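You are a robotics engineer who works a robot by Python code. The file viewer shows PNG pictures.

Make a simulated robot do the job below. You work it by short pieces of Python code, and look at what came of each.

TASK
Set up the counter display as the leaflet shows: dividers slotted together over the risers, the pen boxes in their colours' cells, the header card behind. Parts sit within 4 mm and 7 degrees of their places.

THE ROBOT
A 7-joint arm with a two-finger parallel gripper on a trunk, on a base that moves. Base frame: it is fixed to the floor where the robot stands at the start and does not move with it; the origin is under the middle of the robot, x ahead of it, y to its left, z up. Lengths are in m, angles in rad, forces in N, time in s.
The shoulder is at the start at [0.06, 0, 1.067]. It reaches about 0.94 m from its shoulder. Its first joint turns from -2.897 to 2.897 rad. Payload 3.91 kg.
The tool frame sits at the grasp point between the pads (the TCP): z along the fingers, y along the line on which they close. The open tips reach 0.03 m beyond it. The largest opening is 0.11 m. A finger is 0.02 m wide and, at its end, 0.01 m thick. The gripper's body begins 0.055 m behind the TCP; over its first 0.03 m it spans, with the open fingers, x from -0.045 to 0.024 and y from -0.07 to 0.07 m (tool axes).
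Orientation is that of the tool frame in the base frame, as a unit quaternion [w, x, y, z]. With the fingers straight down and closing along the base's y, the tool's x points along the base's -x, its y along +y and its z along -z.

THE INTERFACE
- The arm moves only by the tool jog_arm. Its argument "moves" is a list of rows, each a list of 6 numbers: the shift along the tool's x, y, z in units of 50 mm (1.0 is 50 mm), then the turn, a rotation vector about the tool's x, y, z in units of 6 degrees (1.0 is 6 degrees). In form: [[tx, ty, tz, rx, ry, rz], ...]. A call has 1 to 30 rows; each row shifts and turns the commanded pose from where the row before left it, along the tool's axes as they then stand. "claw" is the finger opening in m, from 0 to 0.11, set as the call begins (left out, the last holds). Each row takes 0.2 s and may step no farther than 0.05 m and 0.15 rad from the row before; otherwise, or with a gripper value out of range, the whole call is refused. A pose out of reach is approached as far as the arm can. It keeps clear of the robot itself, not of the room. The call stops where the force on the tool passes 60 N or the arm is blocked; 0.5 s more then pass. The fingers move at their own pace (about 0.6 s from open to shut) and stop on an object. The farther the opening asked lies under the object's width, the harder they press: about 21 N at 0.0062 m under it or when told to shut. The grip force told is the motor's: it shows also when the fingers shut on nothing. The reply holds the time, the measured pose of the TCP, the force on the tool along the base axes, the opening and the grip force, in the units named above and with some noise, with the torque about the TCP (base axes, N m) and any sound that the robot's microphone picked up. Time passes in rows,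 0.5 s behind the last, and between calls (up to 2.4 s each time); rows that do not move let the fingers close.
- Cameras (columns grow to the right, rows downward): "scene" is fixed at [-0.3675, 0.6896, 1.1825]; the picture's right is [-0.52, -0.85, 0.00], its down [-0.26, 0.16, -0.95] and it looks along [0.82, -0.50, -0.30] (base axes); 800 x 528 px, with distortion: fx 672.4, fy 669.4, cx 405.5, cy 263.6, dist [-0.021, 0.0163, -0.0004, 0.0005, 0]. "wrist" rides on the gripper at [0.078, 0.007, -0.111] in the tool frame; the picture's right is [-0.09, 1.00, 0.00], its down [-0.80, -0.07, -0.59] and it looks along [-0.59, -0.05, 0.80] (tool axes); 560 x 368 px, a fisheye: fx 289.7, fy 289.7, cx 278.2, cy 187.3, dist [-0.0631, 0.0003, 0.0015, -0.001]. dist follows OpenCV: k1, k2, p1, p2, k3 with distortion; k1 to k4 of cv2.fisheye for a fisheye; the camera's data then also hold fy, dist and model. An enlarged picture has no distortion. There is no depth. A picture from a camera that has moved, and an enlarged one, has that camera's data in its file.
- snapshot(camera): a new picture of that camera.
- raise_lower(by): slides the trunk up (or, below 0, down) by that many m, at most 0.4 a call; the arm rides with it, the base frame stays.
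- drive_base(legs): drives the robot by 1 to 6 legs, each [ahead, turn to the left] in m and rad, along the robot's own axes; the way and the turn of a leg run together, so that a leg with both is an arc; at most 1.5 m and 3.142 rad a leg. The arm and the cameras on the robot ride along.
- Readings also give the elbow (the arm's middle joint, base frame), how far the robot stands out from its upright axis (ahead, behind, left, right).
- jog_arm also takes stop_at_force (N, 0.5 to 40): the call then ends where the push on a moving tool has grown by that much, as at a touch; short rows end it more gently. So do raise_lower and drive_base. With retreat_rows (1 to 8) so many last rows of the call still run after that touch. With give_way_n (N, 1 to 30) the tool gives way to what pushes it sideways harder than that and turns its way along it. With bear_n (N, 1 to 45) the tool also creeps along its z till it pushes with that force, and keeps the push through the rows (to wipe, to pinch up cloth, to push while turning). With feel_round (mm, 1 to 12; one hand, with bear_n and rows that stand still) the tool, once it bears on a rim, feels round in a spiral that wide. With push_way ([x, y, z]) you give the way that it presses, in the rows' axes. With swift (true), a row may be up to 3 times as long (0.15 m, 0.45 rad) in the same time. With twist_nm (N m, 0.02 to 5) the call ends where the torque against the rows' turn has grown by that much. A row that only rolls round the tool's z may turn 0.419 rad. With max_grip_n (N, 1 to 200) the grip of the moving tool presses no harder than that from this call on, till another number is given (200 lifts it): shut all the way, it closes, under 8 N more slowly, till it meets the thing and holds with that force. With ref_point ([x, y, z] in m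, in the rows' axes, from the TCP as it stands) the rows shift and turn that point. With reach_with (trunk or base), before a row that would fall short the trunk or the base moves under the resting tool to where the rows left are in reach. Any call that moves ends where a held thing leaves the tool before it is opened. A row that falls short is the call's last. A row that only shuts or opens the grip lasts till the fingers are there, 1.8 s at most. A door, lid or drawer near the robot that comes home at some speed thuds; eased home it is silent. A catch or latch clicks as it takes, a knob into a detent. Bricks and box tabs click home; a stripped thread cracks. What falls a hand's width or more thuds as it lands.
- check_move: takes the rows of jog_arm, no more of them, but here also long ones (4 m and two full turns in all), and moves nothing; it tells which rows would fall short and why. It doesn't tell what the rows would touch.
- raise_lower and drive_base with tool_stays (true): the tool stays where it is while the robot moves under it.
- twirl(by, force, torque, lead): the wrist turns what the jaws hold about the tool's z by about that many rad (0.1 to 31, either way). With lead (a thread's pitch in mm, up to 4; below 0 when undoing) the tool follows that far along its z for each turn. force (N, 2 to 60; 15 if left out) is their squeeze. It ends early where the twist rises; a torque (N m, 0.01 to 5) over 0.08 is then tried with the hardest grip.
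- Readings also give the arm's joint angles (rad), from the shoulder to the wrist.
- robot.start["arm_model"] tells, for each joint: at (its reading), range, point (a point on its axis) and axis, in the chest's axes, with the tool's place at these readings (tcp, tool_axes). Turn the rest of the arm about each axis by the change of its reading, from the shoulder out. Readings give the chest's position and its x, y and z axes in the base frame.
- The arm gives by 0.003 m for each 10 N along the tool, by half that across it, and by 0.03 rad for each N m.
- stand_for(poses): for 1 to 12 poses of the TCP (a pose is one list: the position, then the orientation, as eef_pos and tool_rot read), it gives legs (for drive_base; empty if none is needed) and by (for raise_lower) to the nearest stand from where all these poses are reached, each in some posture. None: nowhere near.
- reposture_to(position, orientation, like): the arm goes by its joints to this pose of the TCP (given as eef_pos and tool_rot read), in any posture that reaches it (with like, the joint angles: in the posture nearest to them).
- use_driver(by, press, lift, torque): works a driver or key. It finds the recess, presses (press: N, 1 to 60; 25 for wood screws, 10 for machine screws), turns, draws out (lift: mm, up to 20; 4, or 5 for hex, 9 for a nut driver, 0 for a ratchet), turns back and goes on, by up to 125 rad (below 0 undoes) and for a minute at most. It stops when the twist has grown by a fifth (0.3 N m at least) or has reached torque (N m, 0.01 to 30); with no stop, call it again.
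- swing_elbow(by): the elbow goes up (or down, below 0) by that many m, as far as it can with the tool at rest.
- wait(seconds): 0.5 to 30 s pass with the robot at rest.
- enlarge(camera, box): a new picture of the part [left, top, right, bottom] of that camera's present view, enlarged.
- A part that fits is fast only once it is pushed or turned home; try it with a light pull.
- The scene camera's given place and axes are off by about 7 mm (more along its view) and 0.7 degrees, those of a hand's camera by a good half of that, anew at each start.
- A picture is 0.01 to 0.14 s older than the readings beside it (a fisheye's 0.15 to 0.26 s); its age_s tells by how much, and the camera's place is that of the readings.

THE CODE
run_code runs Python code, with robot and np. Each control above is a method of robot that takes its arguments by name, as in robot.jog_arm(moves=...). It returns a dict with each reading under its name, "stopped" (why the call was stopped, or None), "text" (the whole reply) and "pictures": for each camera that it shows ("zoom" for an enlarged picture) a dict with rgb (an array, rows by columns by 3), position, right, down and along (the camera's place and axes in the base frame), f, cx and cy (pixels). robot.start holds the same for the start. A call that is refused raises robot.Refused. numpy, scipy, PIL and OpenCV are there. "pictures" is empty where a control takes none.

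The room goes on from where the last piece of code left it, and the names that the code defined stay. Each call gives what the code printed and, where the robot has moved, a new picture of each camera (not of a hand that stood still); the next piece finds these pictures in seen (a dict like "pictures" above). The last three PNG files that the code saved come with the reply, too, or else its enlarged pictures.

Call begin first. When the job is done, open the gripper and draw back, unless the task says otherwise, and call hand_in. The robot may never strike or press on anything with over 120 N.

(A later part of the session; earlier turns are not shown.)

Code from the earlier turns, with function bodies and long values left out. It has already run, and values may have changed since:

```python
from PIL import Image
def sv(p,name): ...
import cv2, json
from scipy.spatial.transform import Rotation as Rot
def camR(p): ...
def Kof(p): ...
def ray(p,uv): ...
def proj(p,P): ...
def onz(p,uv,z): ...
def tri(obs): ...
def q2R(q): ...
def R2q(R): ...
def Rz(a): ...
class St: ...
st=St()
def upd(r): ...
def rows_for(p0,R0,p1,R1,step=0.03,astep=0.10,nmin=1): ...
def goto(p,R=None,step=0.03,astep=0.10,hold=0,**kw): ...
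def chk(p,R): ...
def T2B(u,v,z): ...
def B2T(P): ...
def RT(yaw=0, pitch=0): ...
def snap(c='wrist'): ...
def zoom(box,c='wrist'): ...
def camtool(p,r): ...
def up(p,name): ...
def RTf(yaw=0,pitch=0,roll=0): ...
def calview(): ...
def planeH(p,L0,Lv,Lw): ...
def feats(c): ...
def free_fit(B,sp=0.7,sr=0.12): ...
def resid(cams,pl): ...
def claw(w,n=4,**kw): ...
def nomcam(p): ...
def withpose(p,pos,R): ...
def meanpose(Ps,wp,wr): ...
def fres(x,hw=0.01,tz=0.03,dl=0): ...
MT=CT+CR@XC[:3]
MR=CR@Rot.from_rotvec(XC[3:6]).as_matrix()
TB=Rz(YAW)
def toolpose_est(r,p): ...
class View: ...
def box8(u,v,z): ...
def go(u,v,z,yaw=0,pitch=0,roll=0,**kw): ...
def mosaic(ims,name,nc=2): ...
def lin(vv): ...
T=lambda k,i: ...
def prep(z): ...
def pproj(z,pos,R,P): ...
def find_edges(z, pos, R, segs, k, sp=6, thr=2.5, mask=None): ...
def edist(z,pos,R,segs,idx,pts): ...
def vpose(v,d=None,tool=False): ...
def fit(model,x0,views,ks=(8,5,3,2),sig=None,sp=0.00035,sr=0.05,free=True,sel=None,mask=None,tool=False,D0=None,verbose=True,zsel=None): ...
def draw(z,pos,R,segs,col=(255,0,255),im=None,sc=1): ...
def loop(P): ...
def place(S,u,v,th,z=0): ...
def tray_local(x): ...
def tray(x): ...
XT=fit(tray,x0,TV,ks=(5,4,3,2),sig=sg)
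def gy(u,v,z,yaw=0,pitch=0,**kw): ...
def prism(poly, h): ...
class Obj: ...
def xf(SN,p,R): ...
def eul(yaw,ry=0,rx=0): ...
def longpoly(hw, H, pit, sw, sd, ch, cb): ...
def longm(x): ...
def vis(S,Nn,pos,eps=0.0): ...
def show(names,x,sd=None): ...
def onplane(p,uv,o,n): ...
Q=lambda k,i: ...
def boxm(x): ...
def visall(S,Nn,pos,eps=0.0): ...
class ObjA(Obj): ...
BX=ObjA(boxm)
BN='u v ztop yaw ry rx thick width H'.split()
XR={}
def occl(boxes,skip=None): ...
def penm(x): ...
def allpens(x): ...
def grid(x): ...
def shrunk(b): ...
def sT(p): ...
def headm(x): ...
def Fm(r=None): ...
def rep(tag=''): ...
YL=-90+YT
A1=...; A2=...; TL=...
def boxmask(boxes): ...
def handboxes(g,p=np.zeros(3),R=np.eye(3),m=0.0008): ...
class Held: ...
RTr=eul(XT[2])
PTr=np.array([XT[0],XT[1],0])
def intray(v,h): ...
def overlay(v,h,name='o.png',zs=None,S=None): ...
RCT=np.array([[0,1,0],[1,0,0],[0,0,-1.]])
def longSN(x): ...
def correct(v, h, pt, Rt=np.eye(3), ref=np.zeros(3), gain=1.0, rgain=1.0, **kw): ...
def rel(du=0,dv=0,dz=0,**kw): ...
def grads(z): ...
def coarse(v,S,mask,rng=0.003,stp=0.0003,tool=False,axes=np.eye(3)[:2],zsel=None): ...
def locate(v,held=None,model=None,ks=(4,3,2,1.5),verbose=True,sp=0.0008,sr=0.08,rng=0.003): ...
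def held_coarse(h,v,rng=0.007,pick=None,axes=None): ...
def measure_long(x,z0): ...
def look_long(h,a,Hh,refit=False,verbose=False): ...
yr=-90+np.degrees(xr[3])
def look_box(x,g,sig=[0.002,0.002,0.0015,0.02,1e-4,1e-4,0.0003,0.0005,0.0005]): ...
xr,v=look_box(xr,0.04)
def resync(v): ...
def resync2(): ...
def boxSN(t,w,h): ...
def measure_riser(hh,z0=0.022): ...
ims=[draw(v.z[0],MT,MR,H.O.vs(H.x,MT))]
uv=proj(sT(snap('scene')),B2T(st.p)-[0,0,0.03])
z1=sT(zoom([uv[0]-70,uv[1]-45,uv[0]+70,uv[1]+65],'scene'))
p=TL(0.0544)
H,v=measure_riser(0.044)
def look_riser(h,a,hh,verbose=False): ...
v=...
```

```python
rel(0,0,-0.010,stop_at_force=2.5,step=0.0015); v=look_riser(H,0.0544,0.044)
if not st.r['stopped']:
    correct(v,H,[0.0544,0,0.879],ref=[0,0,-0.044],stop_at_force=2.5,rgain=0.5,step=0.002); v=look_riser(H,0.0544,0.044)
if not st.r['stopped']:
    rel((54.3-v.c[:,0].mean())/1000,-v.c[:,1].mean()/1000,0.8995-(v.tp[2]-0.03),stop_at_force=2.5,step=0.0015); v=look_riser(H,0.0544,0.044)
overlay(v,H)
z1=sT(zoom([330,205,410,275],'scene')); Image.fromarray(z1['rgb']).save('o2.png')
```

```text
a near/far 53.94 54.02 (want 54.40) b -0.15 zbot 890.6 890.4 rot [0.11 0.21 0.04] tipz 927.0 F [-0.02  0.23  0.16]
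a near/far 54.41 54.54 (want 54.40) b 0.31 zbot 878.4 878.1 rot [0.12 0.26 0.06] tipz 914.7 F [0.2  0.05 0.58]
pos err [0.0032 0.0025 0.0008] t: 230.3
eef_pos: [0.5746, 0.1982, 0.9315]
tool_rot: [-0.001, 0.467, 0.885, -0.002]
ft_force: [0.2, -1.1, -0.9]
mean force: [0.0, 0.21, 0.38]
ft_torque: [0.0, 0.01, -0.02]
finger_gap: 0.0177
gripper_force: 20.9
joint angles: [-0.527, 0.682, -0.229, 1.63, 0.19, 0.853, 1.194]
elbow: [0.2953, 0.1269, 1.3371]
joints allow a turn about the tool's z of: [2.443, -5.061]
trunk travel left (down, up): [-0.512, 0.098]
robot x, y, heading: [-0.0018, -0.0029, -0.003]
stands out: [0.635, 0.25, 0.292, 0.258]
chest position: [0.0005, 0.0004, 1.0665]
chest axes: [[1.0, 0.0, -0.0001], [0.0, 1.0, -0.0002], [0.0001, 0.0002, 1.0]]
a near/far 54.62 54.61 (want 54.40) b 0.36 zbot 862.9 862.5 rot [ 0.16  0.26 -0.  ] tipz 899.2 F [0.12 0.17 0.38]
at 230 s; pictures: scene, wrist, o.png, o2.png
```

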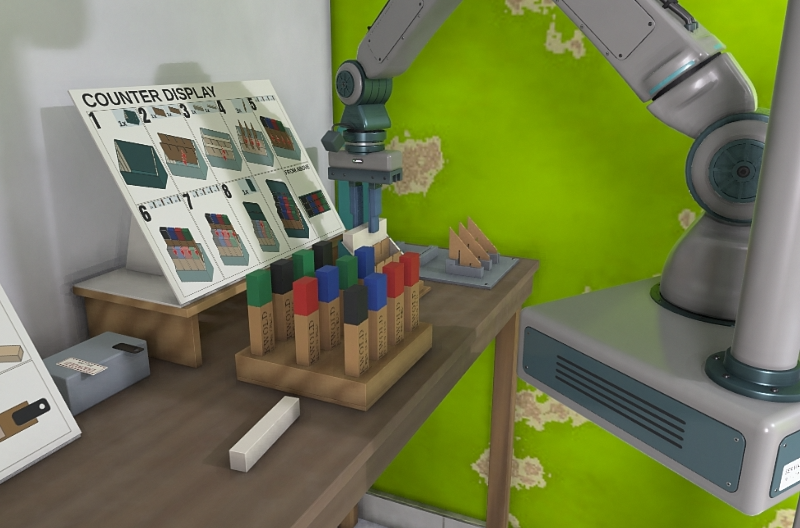

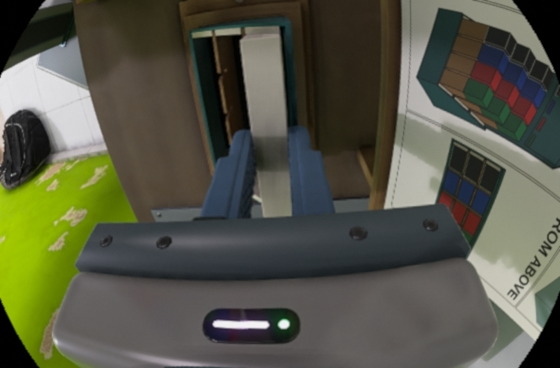

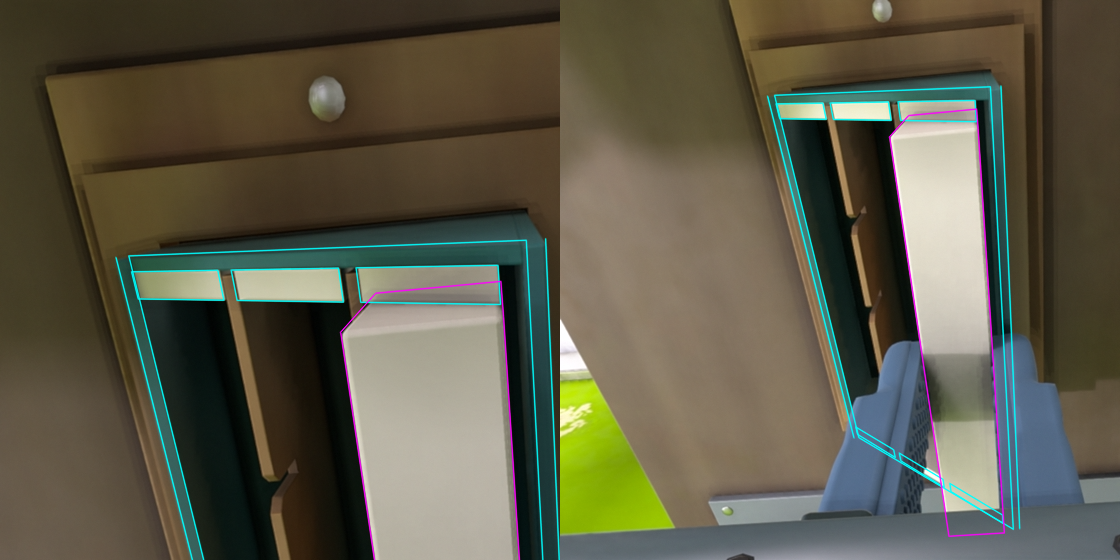

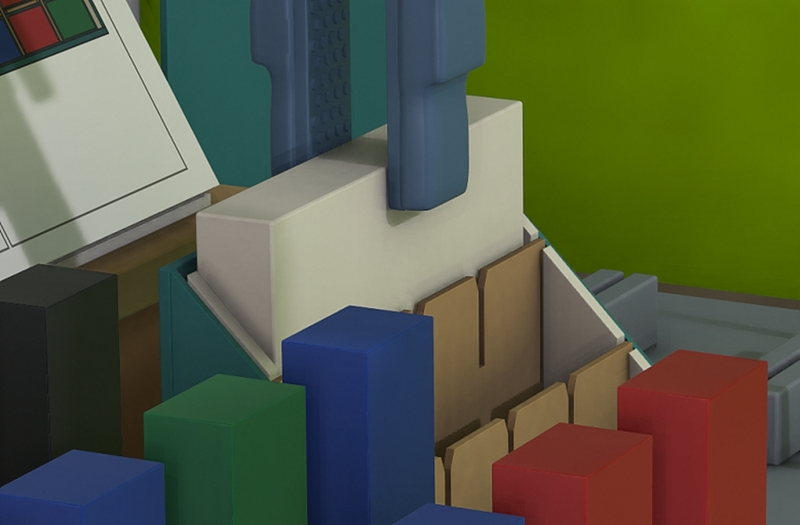

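```python
rel(-0.0003,-0.0003,-0.0005); v=look_riser(H,0.0544,0.044)
r=claw(0.026,5); print(r['text'])
rel(0,0,0.03,step=0.008); claw(0.08)
rel(-0.008,-0.008,0.025,step=0.01)
v=View(); v.zoom(box8((0.53,0.60),(-0.225,-0.088),(0.79,0.9)),5); locate(v)
Image.fromarray(cv2.resize(v.z[0]['rgb'],None,fx=2,fy=2,interpolation=cv2.INTER_CUBIC)).save('o.png')
```

```text
a near/far 54.20 54.23 (want 54.40) b 0.06 zbot 862.7 862.4 rot [0.16 0.22 0.02] tipz 899.0 F [ 0.18  0.07 -0.2 ]
t: 232.6
eef_pos: [0.5741, 0.1979, 0.9313]
tool_rot: [-0.001, 0.467, 0.885, -0.002]
ft_force: [-0.2, -0.1, 0.7]
mean force: [-0.2, 0.05, 0.12]
ft_torque: [0.0, 0.0, -0.03]
finger_gap: 0.0256
gripper_force: 0.1
joint angles: [-0.527, 0.682, -0.229, 1.632, 0.19, 0.852, 1.192]
elbow: [0.2934, 0.1242, 1.3401]
joints allow a turn about the tool's z of: [2.443, -5.061]
trunk travel left (down, up): [-0.512, 0.098]
robot x, y, heading: [-0.0018, -0.0029, -0.003]
stands out: [0.634, 0.25, 0.292, 0.258]
chest position: [0.0005, 0.0004, 1.0665]
chest axes: [[1.0, 0.0, -0.0001], [0.0, 1.0, -0.0002], [0.0001, 0.0002, 1.0]]
pos err [ 0.004   0.0018 -0.0003] t: 234.1
eef_pos: [0.5753, 0.1971, 0.9599]
tool_rot: [-0.001, 0.467, 0.885, -0.001]
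ft_force: [0.2, -0.1, 0.0]
mean force: [0.16, 0.03, 0.14]
ft_torque: [-0.03, 0.0, 0.02]
finger_gap: 0.0256
gripper_force: 0.1
joint angles: [-0.532, 0.639, -0.239, 1.611, 0.178, 0.915, 1.201]
elbow: [0.286, 0.1214, 1.3514]
joints allow a turn about the tool's z of: [2.443, -5.061]
trunk travel left (down, up): [-0.512, 0.098]
robot x, y, heading: [-0.0018, -0.0029, -0.003]
stands out: [0.635, 0.25, 0.292, 0.258]
chest position: [0.0005, 0.0003, 1.0665]
chest axes: [[1.0, 0.0, -0.0001], [0.0, 1.0, -0.0001], [0.0001, 0.0001, 1.0]]
pos err [ 0.0041  0.0013 -0.0005] t: 236.8
eef_pos: [0.5733, 0.1854, 0.9847]
tool_rot: [-0.001, 0.467, 0.885, -0.002]
ft_force: [0.3, -0.6, 0.2]
mean force: [-0.21, -0.2, 0.27]
ft_torque: [0.01, -0.01, -0.04]
finger_gap: 0.0804
gripper_force: 0.2
joint angles: [-0.524, 0.592, -0.248, 1.616, 0.168, 0.956, 1.19]
elbow: [0.2767, 0.1127, 1.3642]
joints allow a turn about the tool's z of: [2.443, -5.061]
trunk travel left (down, up): [-0.512, 0.098]
robot x, y, heading: [-0.0018, -0.0029, -0.003]
stands out: [0.633, 0.25, 0.28, 0.258]
chest position: [0.0004, 0.0003, 1.0665]
chest axes: [[1.0, 0.0, 0.0], [0.0, 1.0, -0.0001], [0.0, 0.0001, 1.0]]
n 353 med|e| 0.33
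coarse [0.  0.6 0. ] cam delta [-0.22  0.65  0.48] [ 0.01 -0.05 -0.03] (353, np.float64(0.32780607830748487), np.float64(0.8073654390934845))
at 237 s; pictures: scene, wrist, o.png
```

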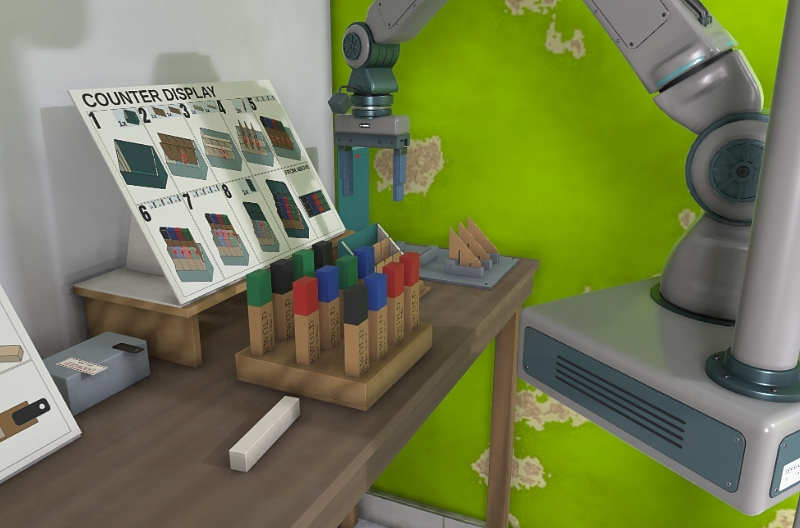

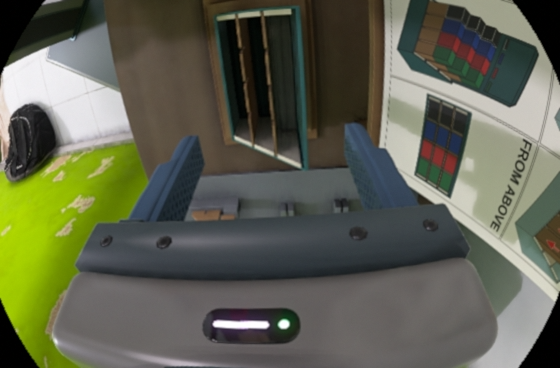

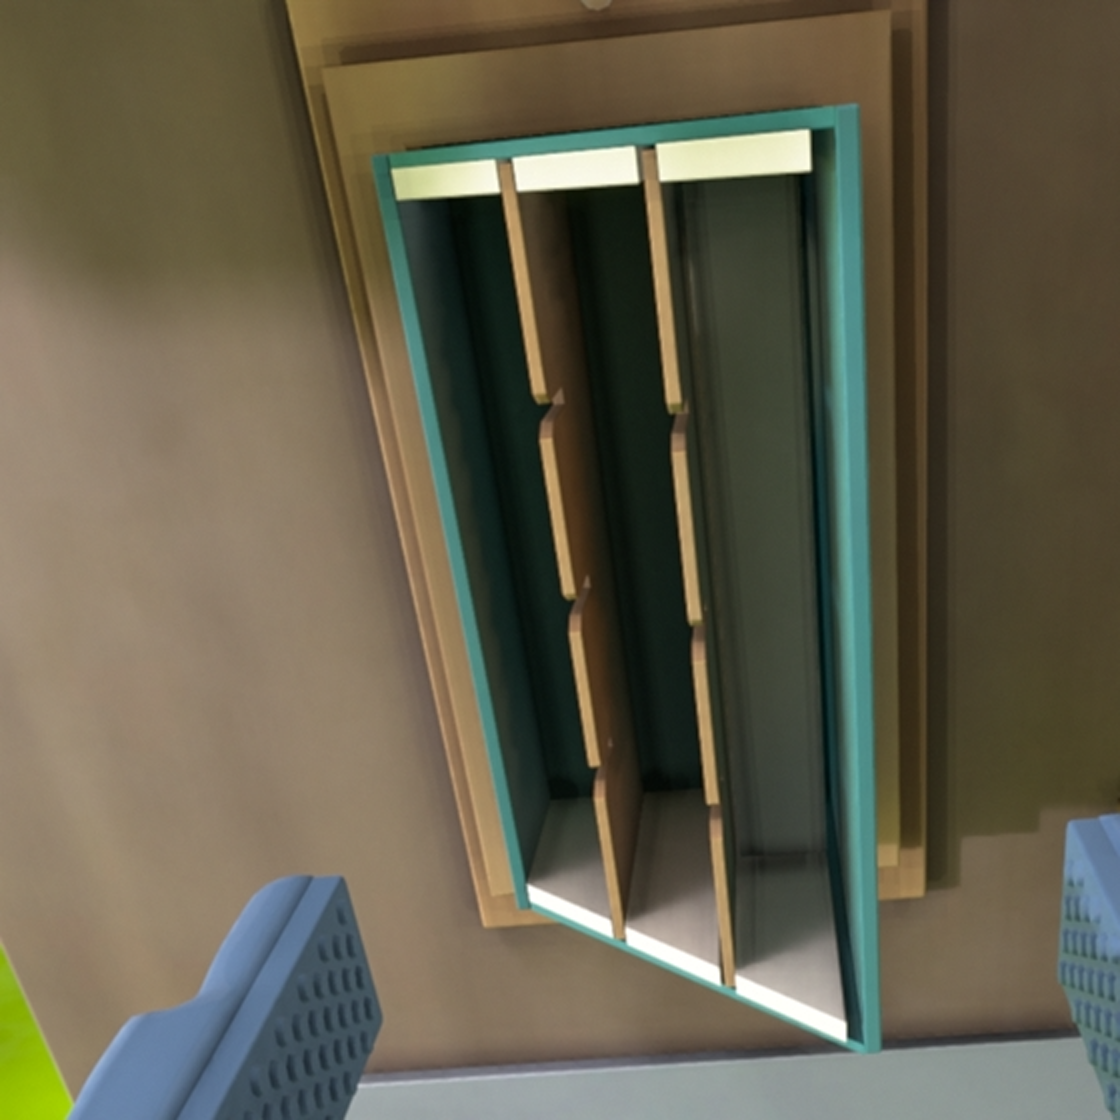

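```python
def bright(z,g=0.5):
    q=dict(z); q['rgb']=(255*(z['rgb']/255.)**g).astype(np.uint8); return q
x=np.r_[TL(0.0542)[:2],0.831,XT[2],0,0,0.0189,0.1193,0.044]
v.zoom(box8((0.575,0.598),(-0.22,-0.16),(0.83,0.835)),4); v.zoom(box8((0.575,0.598),(-0.16,-0.095),(0.83,0.835)),4)
top=lambda x: boxm(x)[0][[i for i,(a,b) in enumerate(boxm(x)[0]) if min(a[2],b[2])>x[2]-0.01]]
mosaic([bright(z)['rgb'] for z in v.z[1:]]+[draw(bright(z),*vpose(v),top(x)) for z in v.z[1:]],'o.png')
LOG=[]
def goto(p,R=None,step=0.03,astep=0.10,hold=0,**kw):
    p=np.array(p,float); R=st.R if R is None else R
    rows=rows_for(st.p,st.R,p,R,step,astep)+[[0.]*6]*hold
    p0,R0=st.p.copy(),st.R.copy()
    while rows:
        r=upd(robot.jog_arm(moves=rows[:30],**kw)); rows=rows[30:]
        if r['stopped']:
            print('STOPPED:',r['stopped'][:70]); d=p-p0; L=np.linalg.norm(d)
            off=LOG[-1][0] if LOG else 0
            t=np.clip((st.mp-off-p0)@d/max(L*L,1e-12),0,1) if L>0.002 else 0.5
            st.p=p0+t*d; st.R=R0@Rot.from_rotvec(t*Rot.from_matrix(R0.T@R).as_rotvec()).as_matrix(); return r
    st.p=p.copy(); st.R=R.copy()
    LOG.append((st.mp-p,Rot.from_matrix(st.R.T@st.mR).as_rotvec()))
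    e=np.linalg.norm(st.mp-p)
    if e>0.005: print('pos err',B2T(st.mp-p))
    return r
def sync(n=6):
    # small free-air wiggles: average reading minus command, and adopt it
    LOG.clear(); p=st.p.copy()
    D=[(1,1,1),(-1,-1,1),(1,-1,0),(-1,1,1),(1,0,1),(0,0,0)]
    for d in D[-n:]: goto(p+np.array(d)*0.008,hold=1)
    dp=np.mean([l[0] for l in LOG],0); dr=np.mean([l[1] for l in LOG],0)
    print('sync',B2T(dp)*1000,np.degrees(dr),'spread',np.degrees(np.std([l[1] for l in LOG],0)))
    st.p=st.p+dp; st.R=st.R@Rot.from_rotvec(dr).as_matrix(); LOG.clear()
sync()
```

```text
pos err [ 0.0046 -0.0021  0.0008]
sync [ 3.6984 -0.7526  0.0708] [ 0.0022 -0.1003 -0.0986] spread [0.121  0.0259 0.075 ]
at 242 s; pictures: scene, wrist, o.png
```

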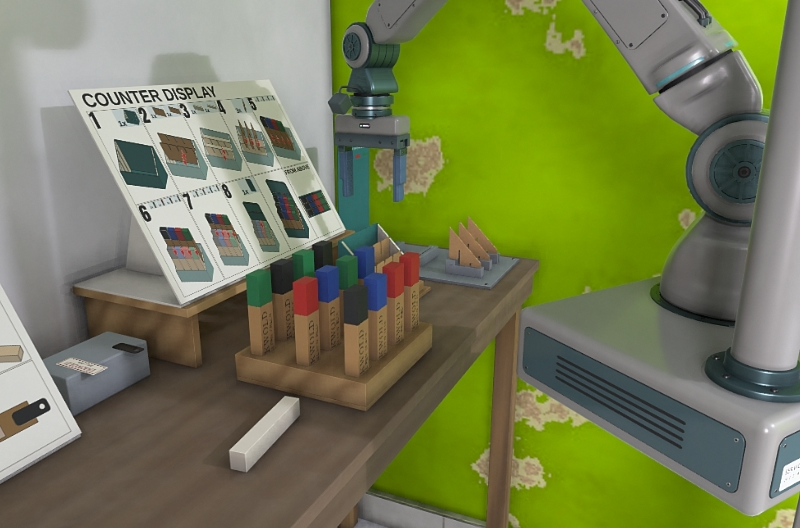

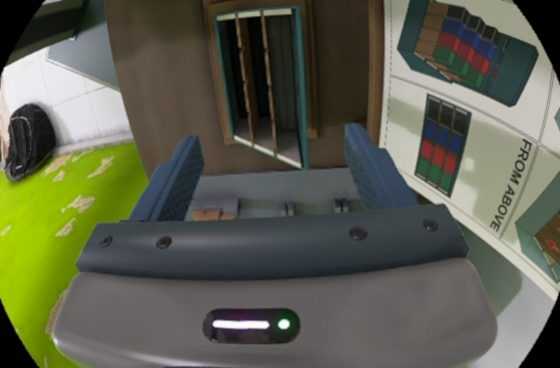

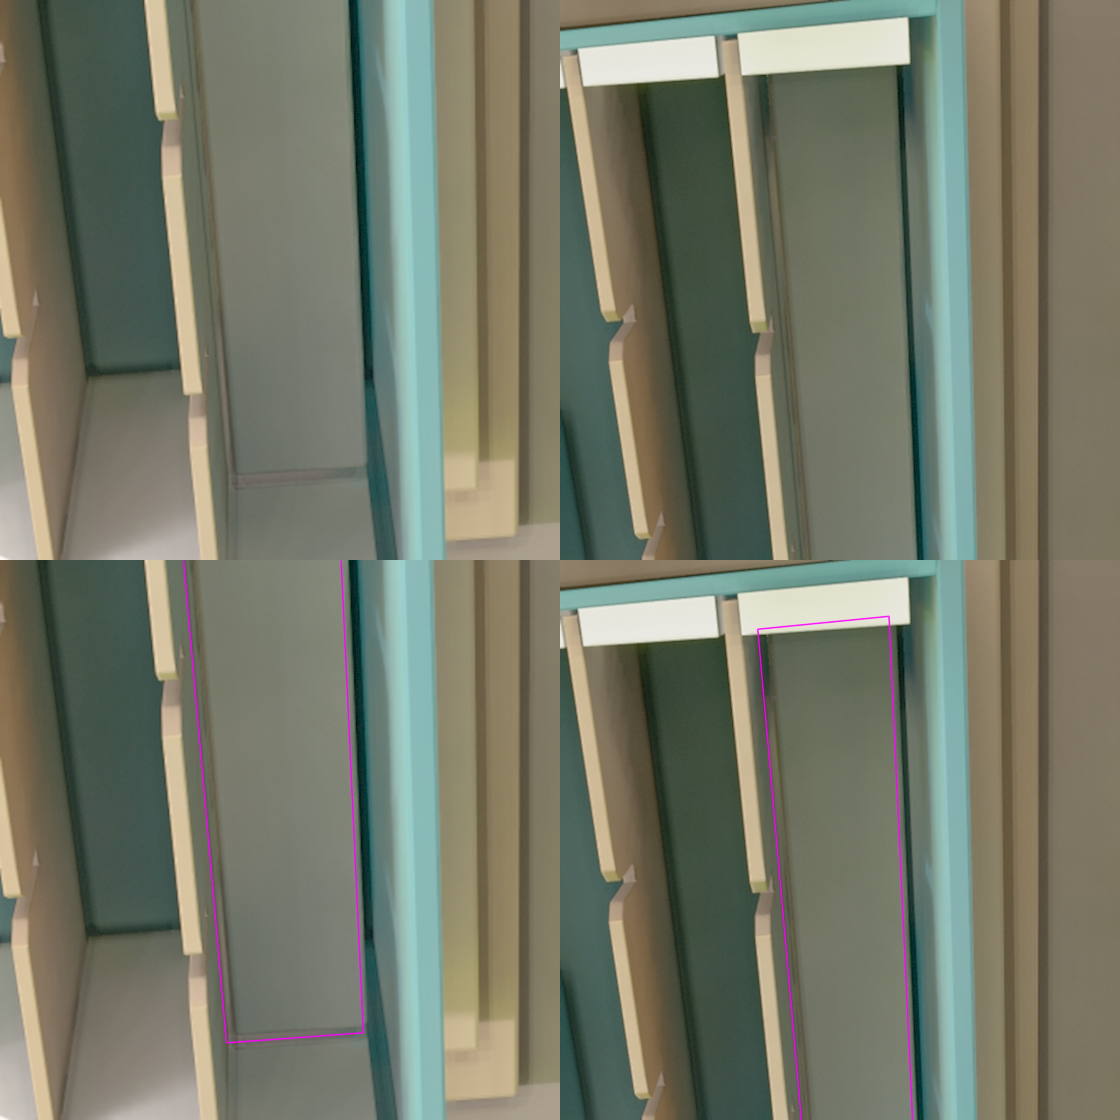

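```python
p=TL(0.0566,0.0); gy(p[0],p[1],0.97,YL,hold=2)
def rear_gap(zt=0.831):
    v=View(0); v.zoom(box8((0.53,0.60),(-0.225,-0.088),(0.79,0.9)),5); locate(v)
    v.zoom(box8((0.575,0.598),(-0.22,-0.17),(0.83,0.835)),4); v.zoom(box8((0.575,0.598),(-0.145,-0.095),(0.83,0.835)),4)
    return v
def rectify(v,z,zz,a0=0.040,a1=0.072,b0=-0.066,b1=0.066,res=0.0001):
    A,B=np.meshgrid(np.arange(a0,a1,res),np.arange(b1,b0,-res))
    P=np.stack([A,B,np.full_like(A,zz)],-1)@RTr.T+PTr; q=pproj(z,*vpose(v),P).astype(np.float32)
    return cv2.remap(z['rgb'],q[...,0],q[...,1],cv2.INTER_CUBIC)
def profile(v,z,zz,b,a0=0.040,a1=0.072):
    im=rectify(v,z,zz,a0,a1,b-0.004,b+0.004).astype(float).mean(0)
    return im
v=rear_gap()
ims=[]
for j,(b0,b1) in ((2,(0.01,0.06)),(1,(-0.06,-0.01))):
    im=rectify(v,bright(v.z[j],0.45),0.831,b0=b0,b1=b1,res=0.00006).copy()
    for a in (44,46,62,64,66,68):
        X=int((a-40)/0.06); cv2.line(im,(X,0),(X,40),(255,255,0),1); cv2.putText(im,str(a),(X-10,55),0,0.45,(255,255,0),1)
    ims.append(im)
n=min(len(i) for i in ims); mosaic([i[:n] for i in ims],'o.png')
```

```text
n 346 med|e| 0.41
coarse [ 1.8 -0.6 -0. ] cam delta [ 1.07 -0.69 -0.43] [-0.01 -0.09  0.01] (346, np.float64(0.40943236356987), np.float64(0.7687861271676301))
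at 243 s; pictures: scene, wrist, o.png
```

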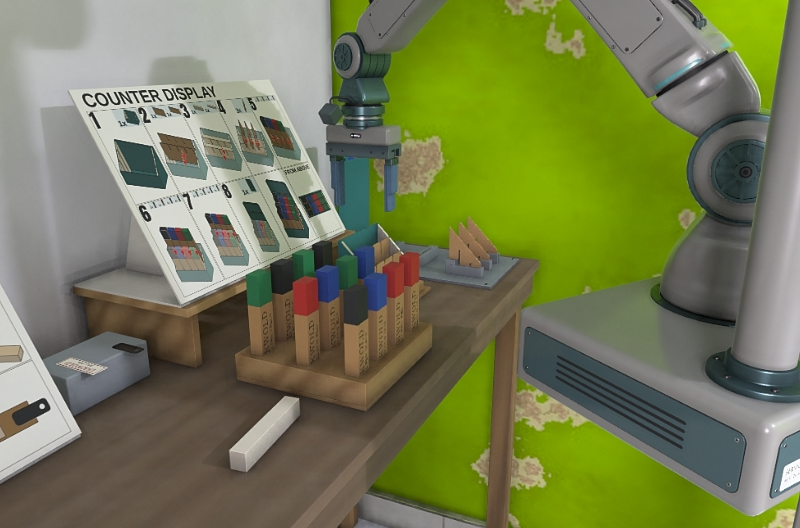

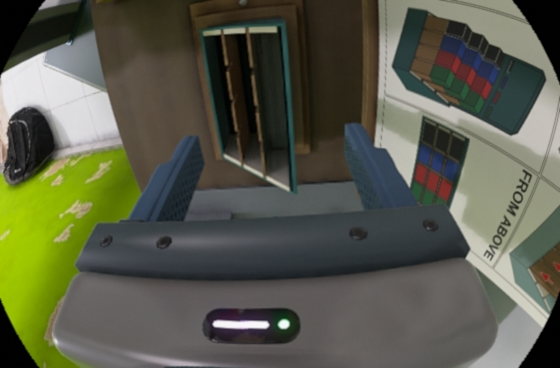

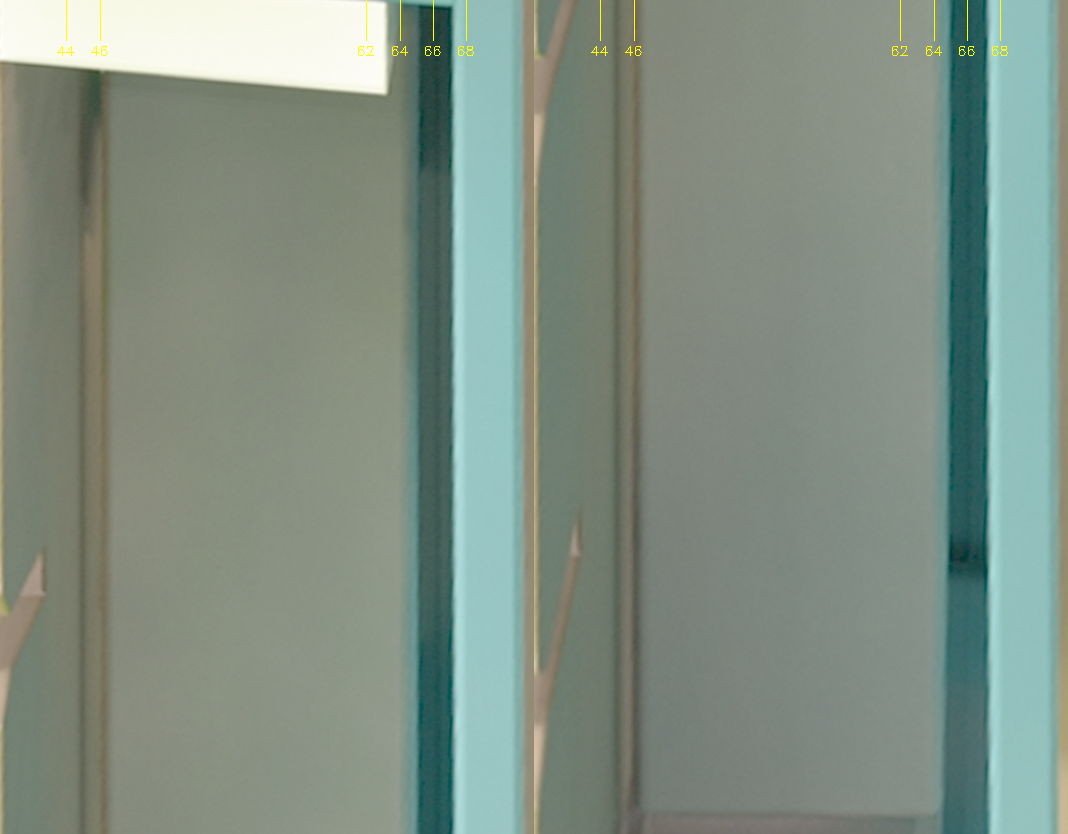

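```python
claw(0.014)
p=TL(0.0718,0.0); gy(p[0],p[1],0.935,YL,step=0.01,hold=2,stop_at_force=3)
def look_tool():
    v=View(0); v.zoom(box8((0.535,0.598),(-0.105,-0.088),(0.84,0.88)),6); v.zoom(box8((0.53,0.60),(-0.225,-0.088),(0.83,0.9)),5); locate(v,verbose=False)
    t=RTr.T@(v.tp+v.tR@[0,0,0.03]-PTr); v.tip=t; print('tip',(t*1000).round(2),'rot',np.degrees(Rot.from_matrix(RTr.T@v.tR@RCT.T).as_rotvec()).round(2),'F',Fm(),'gap',st.r['finger_gap']); return v
v=look_tool()
rel(0.0718-v.tip[0],-v.tip[1],0); v=look_tool()
rel(0.0718-v.tip[0],0,0.870-v.tip[2],step=0.003,stop_at_force=2.5); v=look_tool()
overlay(v,None)
```

```text
tip [ 72.29   0.97 904.47] rot [ 0.15 -0.18 -0.01] F [ 0.24  0.27 -0.12] gap 0.0134
tip [ 71.74  -0.07 904.41] rot [ 0.13 -0.22 -0.01] F [ 0.28 -0.05  0.09] gap 0.0134
tip [ 71.44  -0.42 869.56] rot [ 0.14 -0.2   0.01] F [-0.1  -0.06 -0.12] gap 0.0134
at 250 s; pictures: scene, wrist, o.png
```

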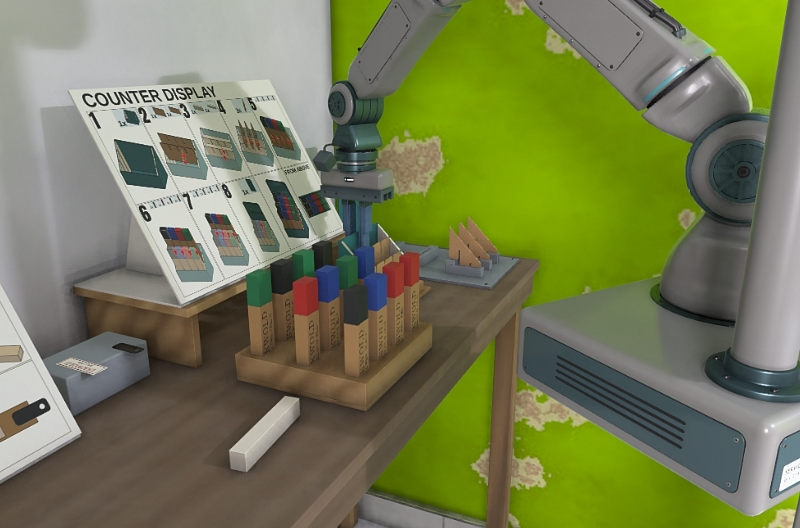

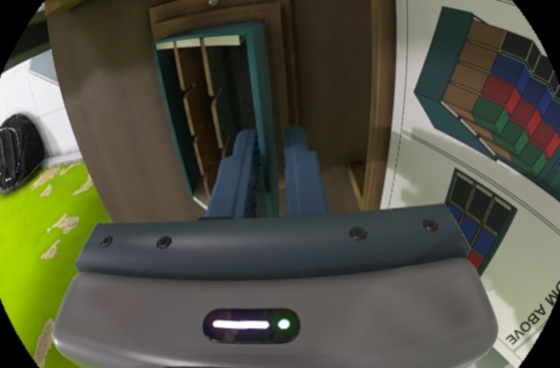

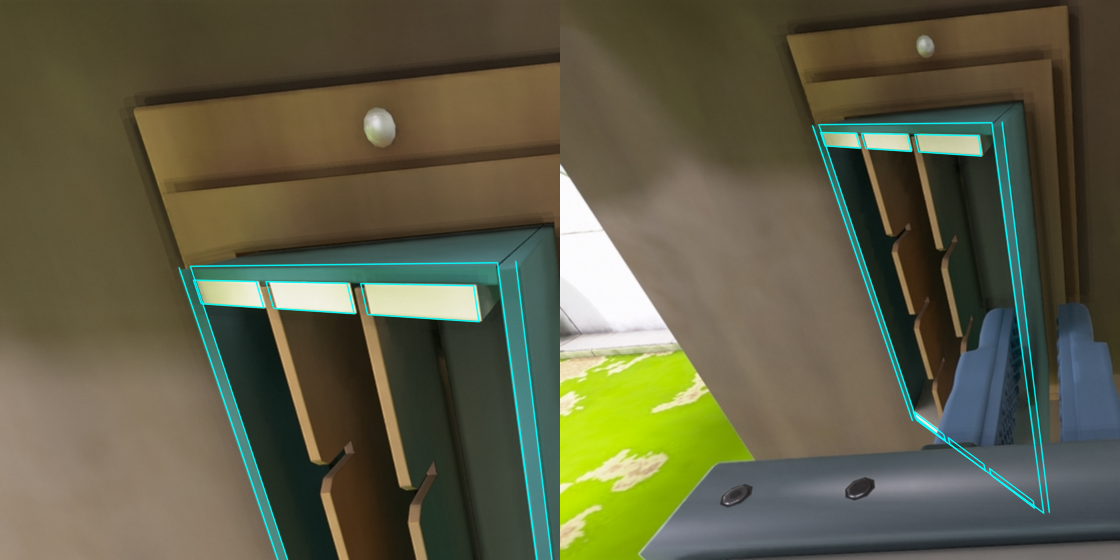

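```python
rel(0.0002,0,0.837-v.tip[2],step=0.003,stop_at_force=2.5); v=look_tool()
rel(0,0,-0.010,step=0.001,stop_at_force=2.5); v=look_tool(); rep()
```

```text
tip [ 71.5    0.2  836.56] rot [ 0.19 -0.14  0.02] F [-0.29  0.23 -0.36] gap 0.0134
STOPPED: stopped in row 7: the force on the tool changed by as much as was aske
tip [ 72.21   0.3  832.37] rot [ 0.12 -0.19  0.02] F [-0.12 -0.89  0.4 ] gap 0.0134
 cmd [ 0.6034 -0.157   0.8637] meas [ 0.6034 -0.1567  0.8631] F [-0.12 -0.89  0.4 ] Tq [ 0.    0.   -0.04] gap 0.0134 gf 0.1 stop stopped in row 7: the force on the tool changed by as much as was asked; the commanded pose now lies on the row's line, as far along as the tool got []
at 255 s; pictures: scene, wrist, 557_zoom.png, 560_zoom.png, 561_zoom.png
```

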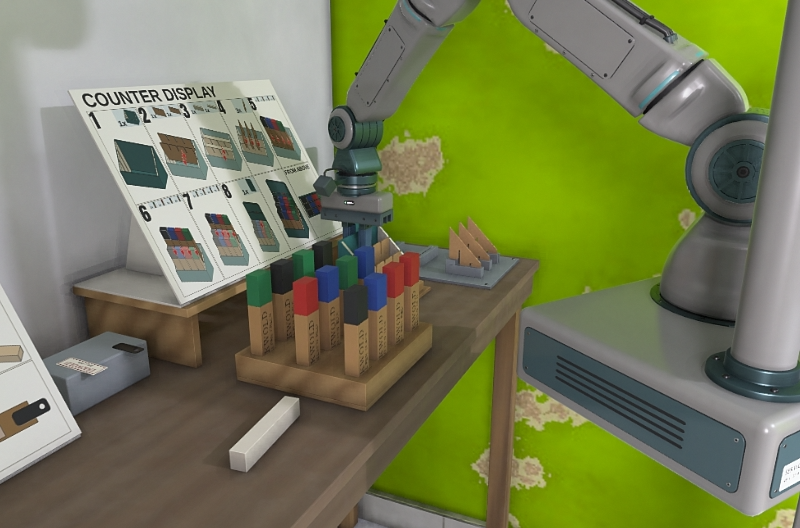

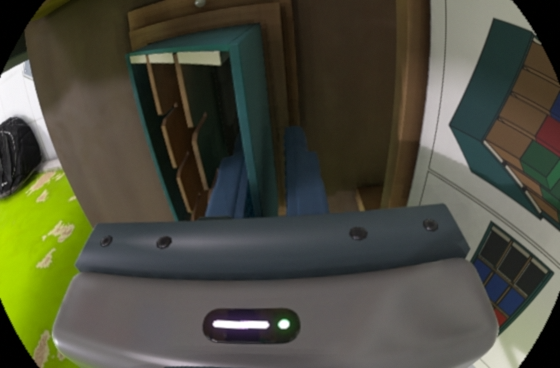

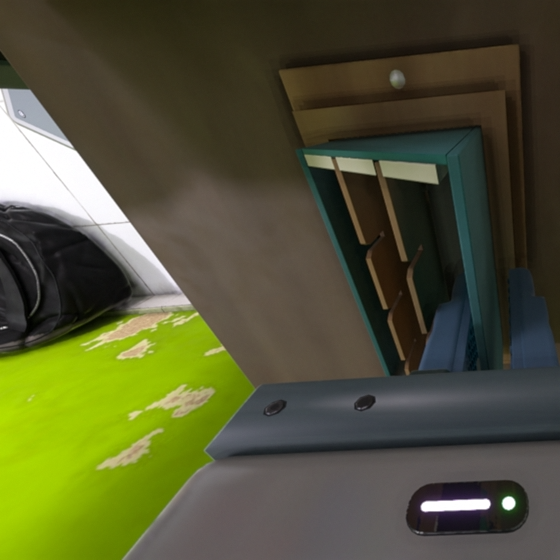

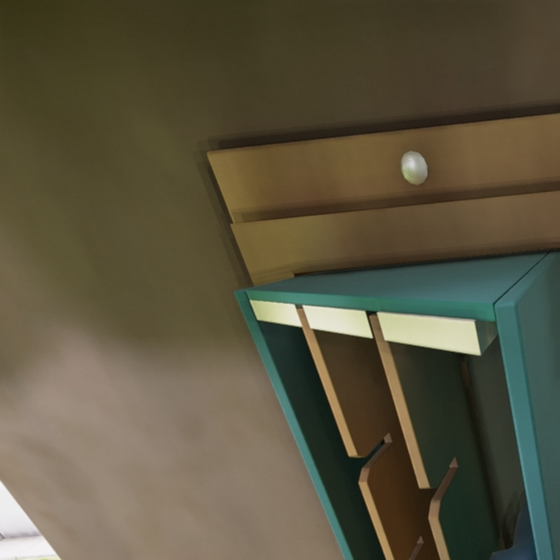

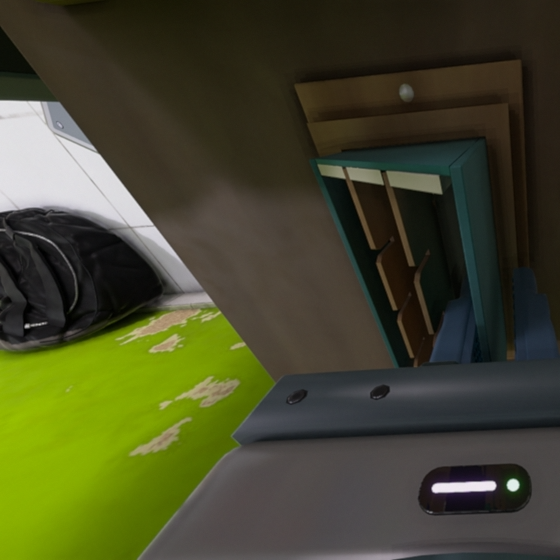

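```python
rel(0,0,-0.0010,hold=3); rep('press')
for i,dv in enumerate([0.0016,-0.0032,0.0032,-0.0032,0.0032,-0.0032,0.0016]):
    rel(-0.00048,dv,0,step=0.001,hold=2,stop_at_force=9); rep(str(i))
    if st.r['stopped']: break
v=look_tool()
rel(0,0,0.004,step=0.002); rep(); rel(0.0012,0,0.002); v=look_tool()
rel(0.0715-v.tip[0],0,0.075,step=0.005,stop_at_force=3); claw(0.06)
p=TL(0.0560,0.0); gy(p[0],p[1],0.97,YL,hold=2)
def show_gap(zt=0.831):
    v=rear_gap(); ims=[]
    for j,(b0,b1) in ((2,(0.01,0.06)),(1,(-0.06,-0.01))):
        im=rectify(v,bright(v.z[j],0.45),zt,b0=b0,b1=b1,res=0.00006).copy()
        for a in (44,46,62,64,66,68):
            X=int((a-40)/0.06); cv2.line(im,(X,0),(X,40),(255,255,0),1); cv2.putText(im,str(a),(X-10,55),0,0.45,(255,255,0),1)
        ims.append(im)
    n=min(len(i) for i in ims); mosaic([i[:n] for i in ims],'o.png'); return v
v=show_gap()
```

```text
press cmd [ 0.6034 -0.157   0.8627] meas [ 0.6031 -0.1567  0.8632] F [0.79 0.61 2.9 ] Tq [-0.01  0.02 -0.01] gap 0.0131 gf 0.1 stop None []
0 cmd [ 0.6029 -0.1554  0.8627] meas [ 0.6022 -0.1553  0.8623] F [ 0.73 -1.18  2.86] Tq [-0.03 -0.01 -0.05] gap 0.0131 gf 0.0 stop None []
1 cmd [ 0.6024 -0.1586  0.8627] meas [ 0.6021 -0.1579  0.8624] F [0.71 1.14 2.42] Tq [ 0.04 -0.   -0.03] gap 0.0132 gf 0.0 stop None []
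2 cmd [ 0.6019 -0.1554  0.8627] meas [ 0.6009 -0.1568  0.8619] F [ 1.12 -1.71  3.18] Tq [-0.05  0.01  0.05] gap 0.0131 gf 0.1 stop None []
3 cmd [ 0.6015 -0.1586  0.8627] meas [ 0.6012 -0.1565  0.8636] F [0.44 1.94 3.07] Tq [0.01 0.01 0.  ] gap 0.0137 gf 0.0 stop None []
4 cmd [ 0.601  -0.1554  0.8627] meas [ 0.6008 -0.1557  0.8618] F [ 0.89 -1.27  3.04] Tq [-0.05  0.03  0.04] gap 0.0133 gf 0.1 stop None []
5 cmd [ 0.6005 -0.1586  0.8627] meas [ 0.6011 -0.1572  0.8627] F [0.82 1.33 2.92] Tq [ 0.01  0.02 -0.04] gap 0.0133 gf 0.1 stop None []
6 cmd [ 0.6    -0.157   0.8627] meas [ 0.601  -0.1571  0.8627] F [ 0.87 -1.01  3.26] Tq [-0.03  0.01  0.02] gap 0.0133 gf 0.1 stop None []
tip [ 69.97  -0.76 832.2 ] rot [ 0.   -0.21 -0.01] F [ 0.87 -1.01  3.26] gap 0.0133
 cmd [ 0.6    -0.157   0.8667] meas [ 0.599  -0.1576  0.8663] F [0.3  0.28 0.53] Tq [0.01 0.02 0.04] gap 0.0137 gf 0.0 stop None []
tip [ 70.92  -0.42 837.12] rot [ 0.14 -0.18  0.06] F [-0.16  0.03 -0.16] gap 0.0137
n 347 med|e| 0.37
coarse [1.8 0.6 0. ] cam delta [ 0.9   0.4  -0.95] [ 0.03 -0.11 -0.02] (347, np.float64(0.3681521223810013), np.float64(0.7838616714697406))
at 273 s; pictures: scene, wrist, o.png
```

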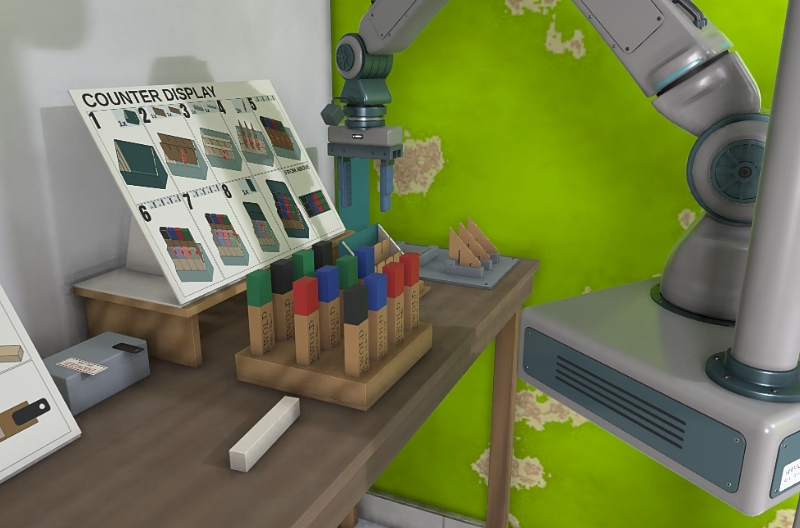

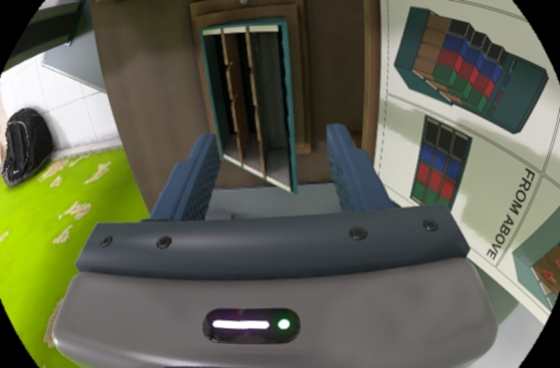

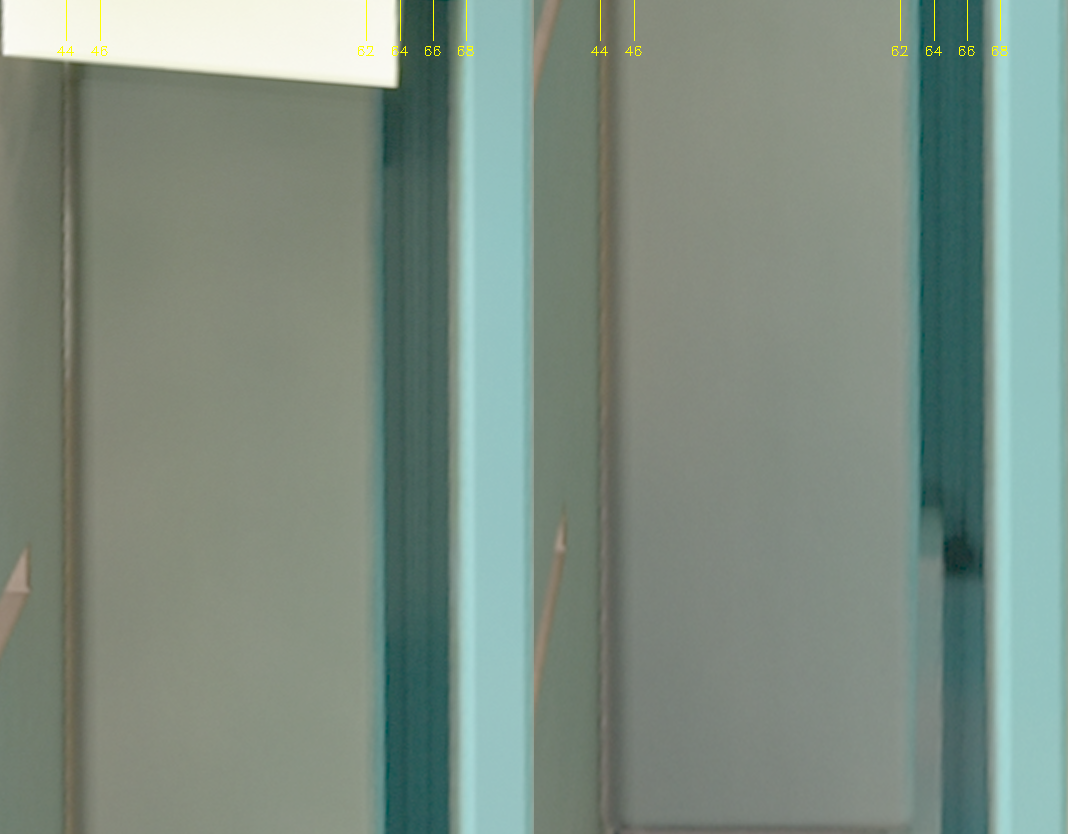

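```python
def topm(x): # top face of a long divider: a,b,z,yaw,thick
    hw=0.0636;h=x[4]/2; S=[]
    for b0,b1 in ((-0.059,-0.0345),(-0.027,-0.004),(0.004,0.027),(0.0345,0.059)):
        S+=[((-h,b0,0),(-h,b1,0)),((h,b0,0),(h,b1,0))]
    return place(np.array(S)@eul(x[3]).T+[x[0],x[1],x[2]],*XT[:3])
def dividers(v):
    out=[]
    for a,zt in ((A1,0.8535),(A2,0.8755)):
        x=fit(topm,[a,0,zt,0,0.0019],[v],ks=(3,2,1.5),sig=[0.001,1e-6,1e-6,0.01,0.0001],free=False,verbose=False,mask=boxmask(handboxes(v.r['finger_gap'],v.tp,v.tR))); out.append(x)
        print('divider a near/far %.2f %.2f thick %.2f'%((x[0]-x[3]*0.06)*1000,(x[0]+x[3]*0.06)*1000,x[4]*1000),'med',np.median(abs(fit.e)).round(2))
    return out
p=TL(0.022,0.0); gy(p[0],p[1],0.97,YL,hold=2)
v=View(0); v.zoom(box8((0.535,0.598),(-0.15,-0.088),(0.84,0.88)),6); v.zoom(box8((0.535,0.598),(-0.225,-0.16),(0.84,0.88)),6); locate(v)
DV=dividers(v); overlay(v,None,'o2.png',S=np.concatenate([topm(x) for x in DV]))
claw(0.04)
xr=XR['short'].copy(); xr[6:9]=[0.0189,0.1193,0.022]; xr[2]=0.7995
yr=-90+np.degrees(xr[3])
gy(0.53,-0.12,1.03,YL); gy(xr[0],xr[1],1.03,yr)
gy(xr[0],xr[1],0.85,yr,step=0.02,hold=3); rep()
xr,v=look_box(xr,0.04)
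```

```text
n 455 med|e| 0.40
coarse [0.6 0.9 0. ] cam delta [ 0.31  0.69 -0.21] [ 0.04 -0.09 -0.02] (455, np.float64(0.397403035200791), np.float64(0.8021978021978022))
divider a near/far 21.28 21.31 thick 2.03 med 0.11
divider a near/far 42.86 42.84 thick 1.80 med 0.15
 cmd [0.4798 0.2716 0.85  ] meas [0.479  0.271  0.8491] F [0.12 0.05 0.  ] Tq [-0.04  0.01 -0.02] gap 0.0401 gf 0.0 stop None []
n 109 med|e| 0.03
u=478.75(0.04) v=272.12(0.28) ztop=799.72(0.62) yaw=121.73(1.16) ry=-0.03(0.10) rx=0.03(0.10) thick=18.86(0.10) width=119.36(0.44) H=22.02(0.50)
tool [0.4789 0.272  0.8492] cmd [0.4798 0.2716 0.85  ]
at 282 s; pictures: scene, wrist, o2.png, o.png
```

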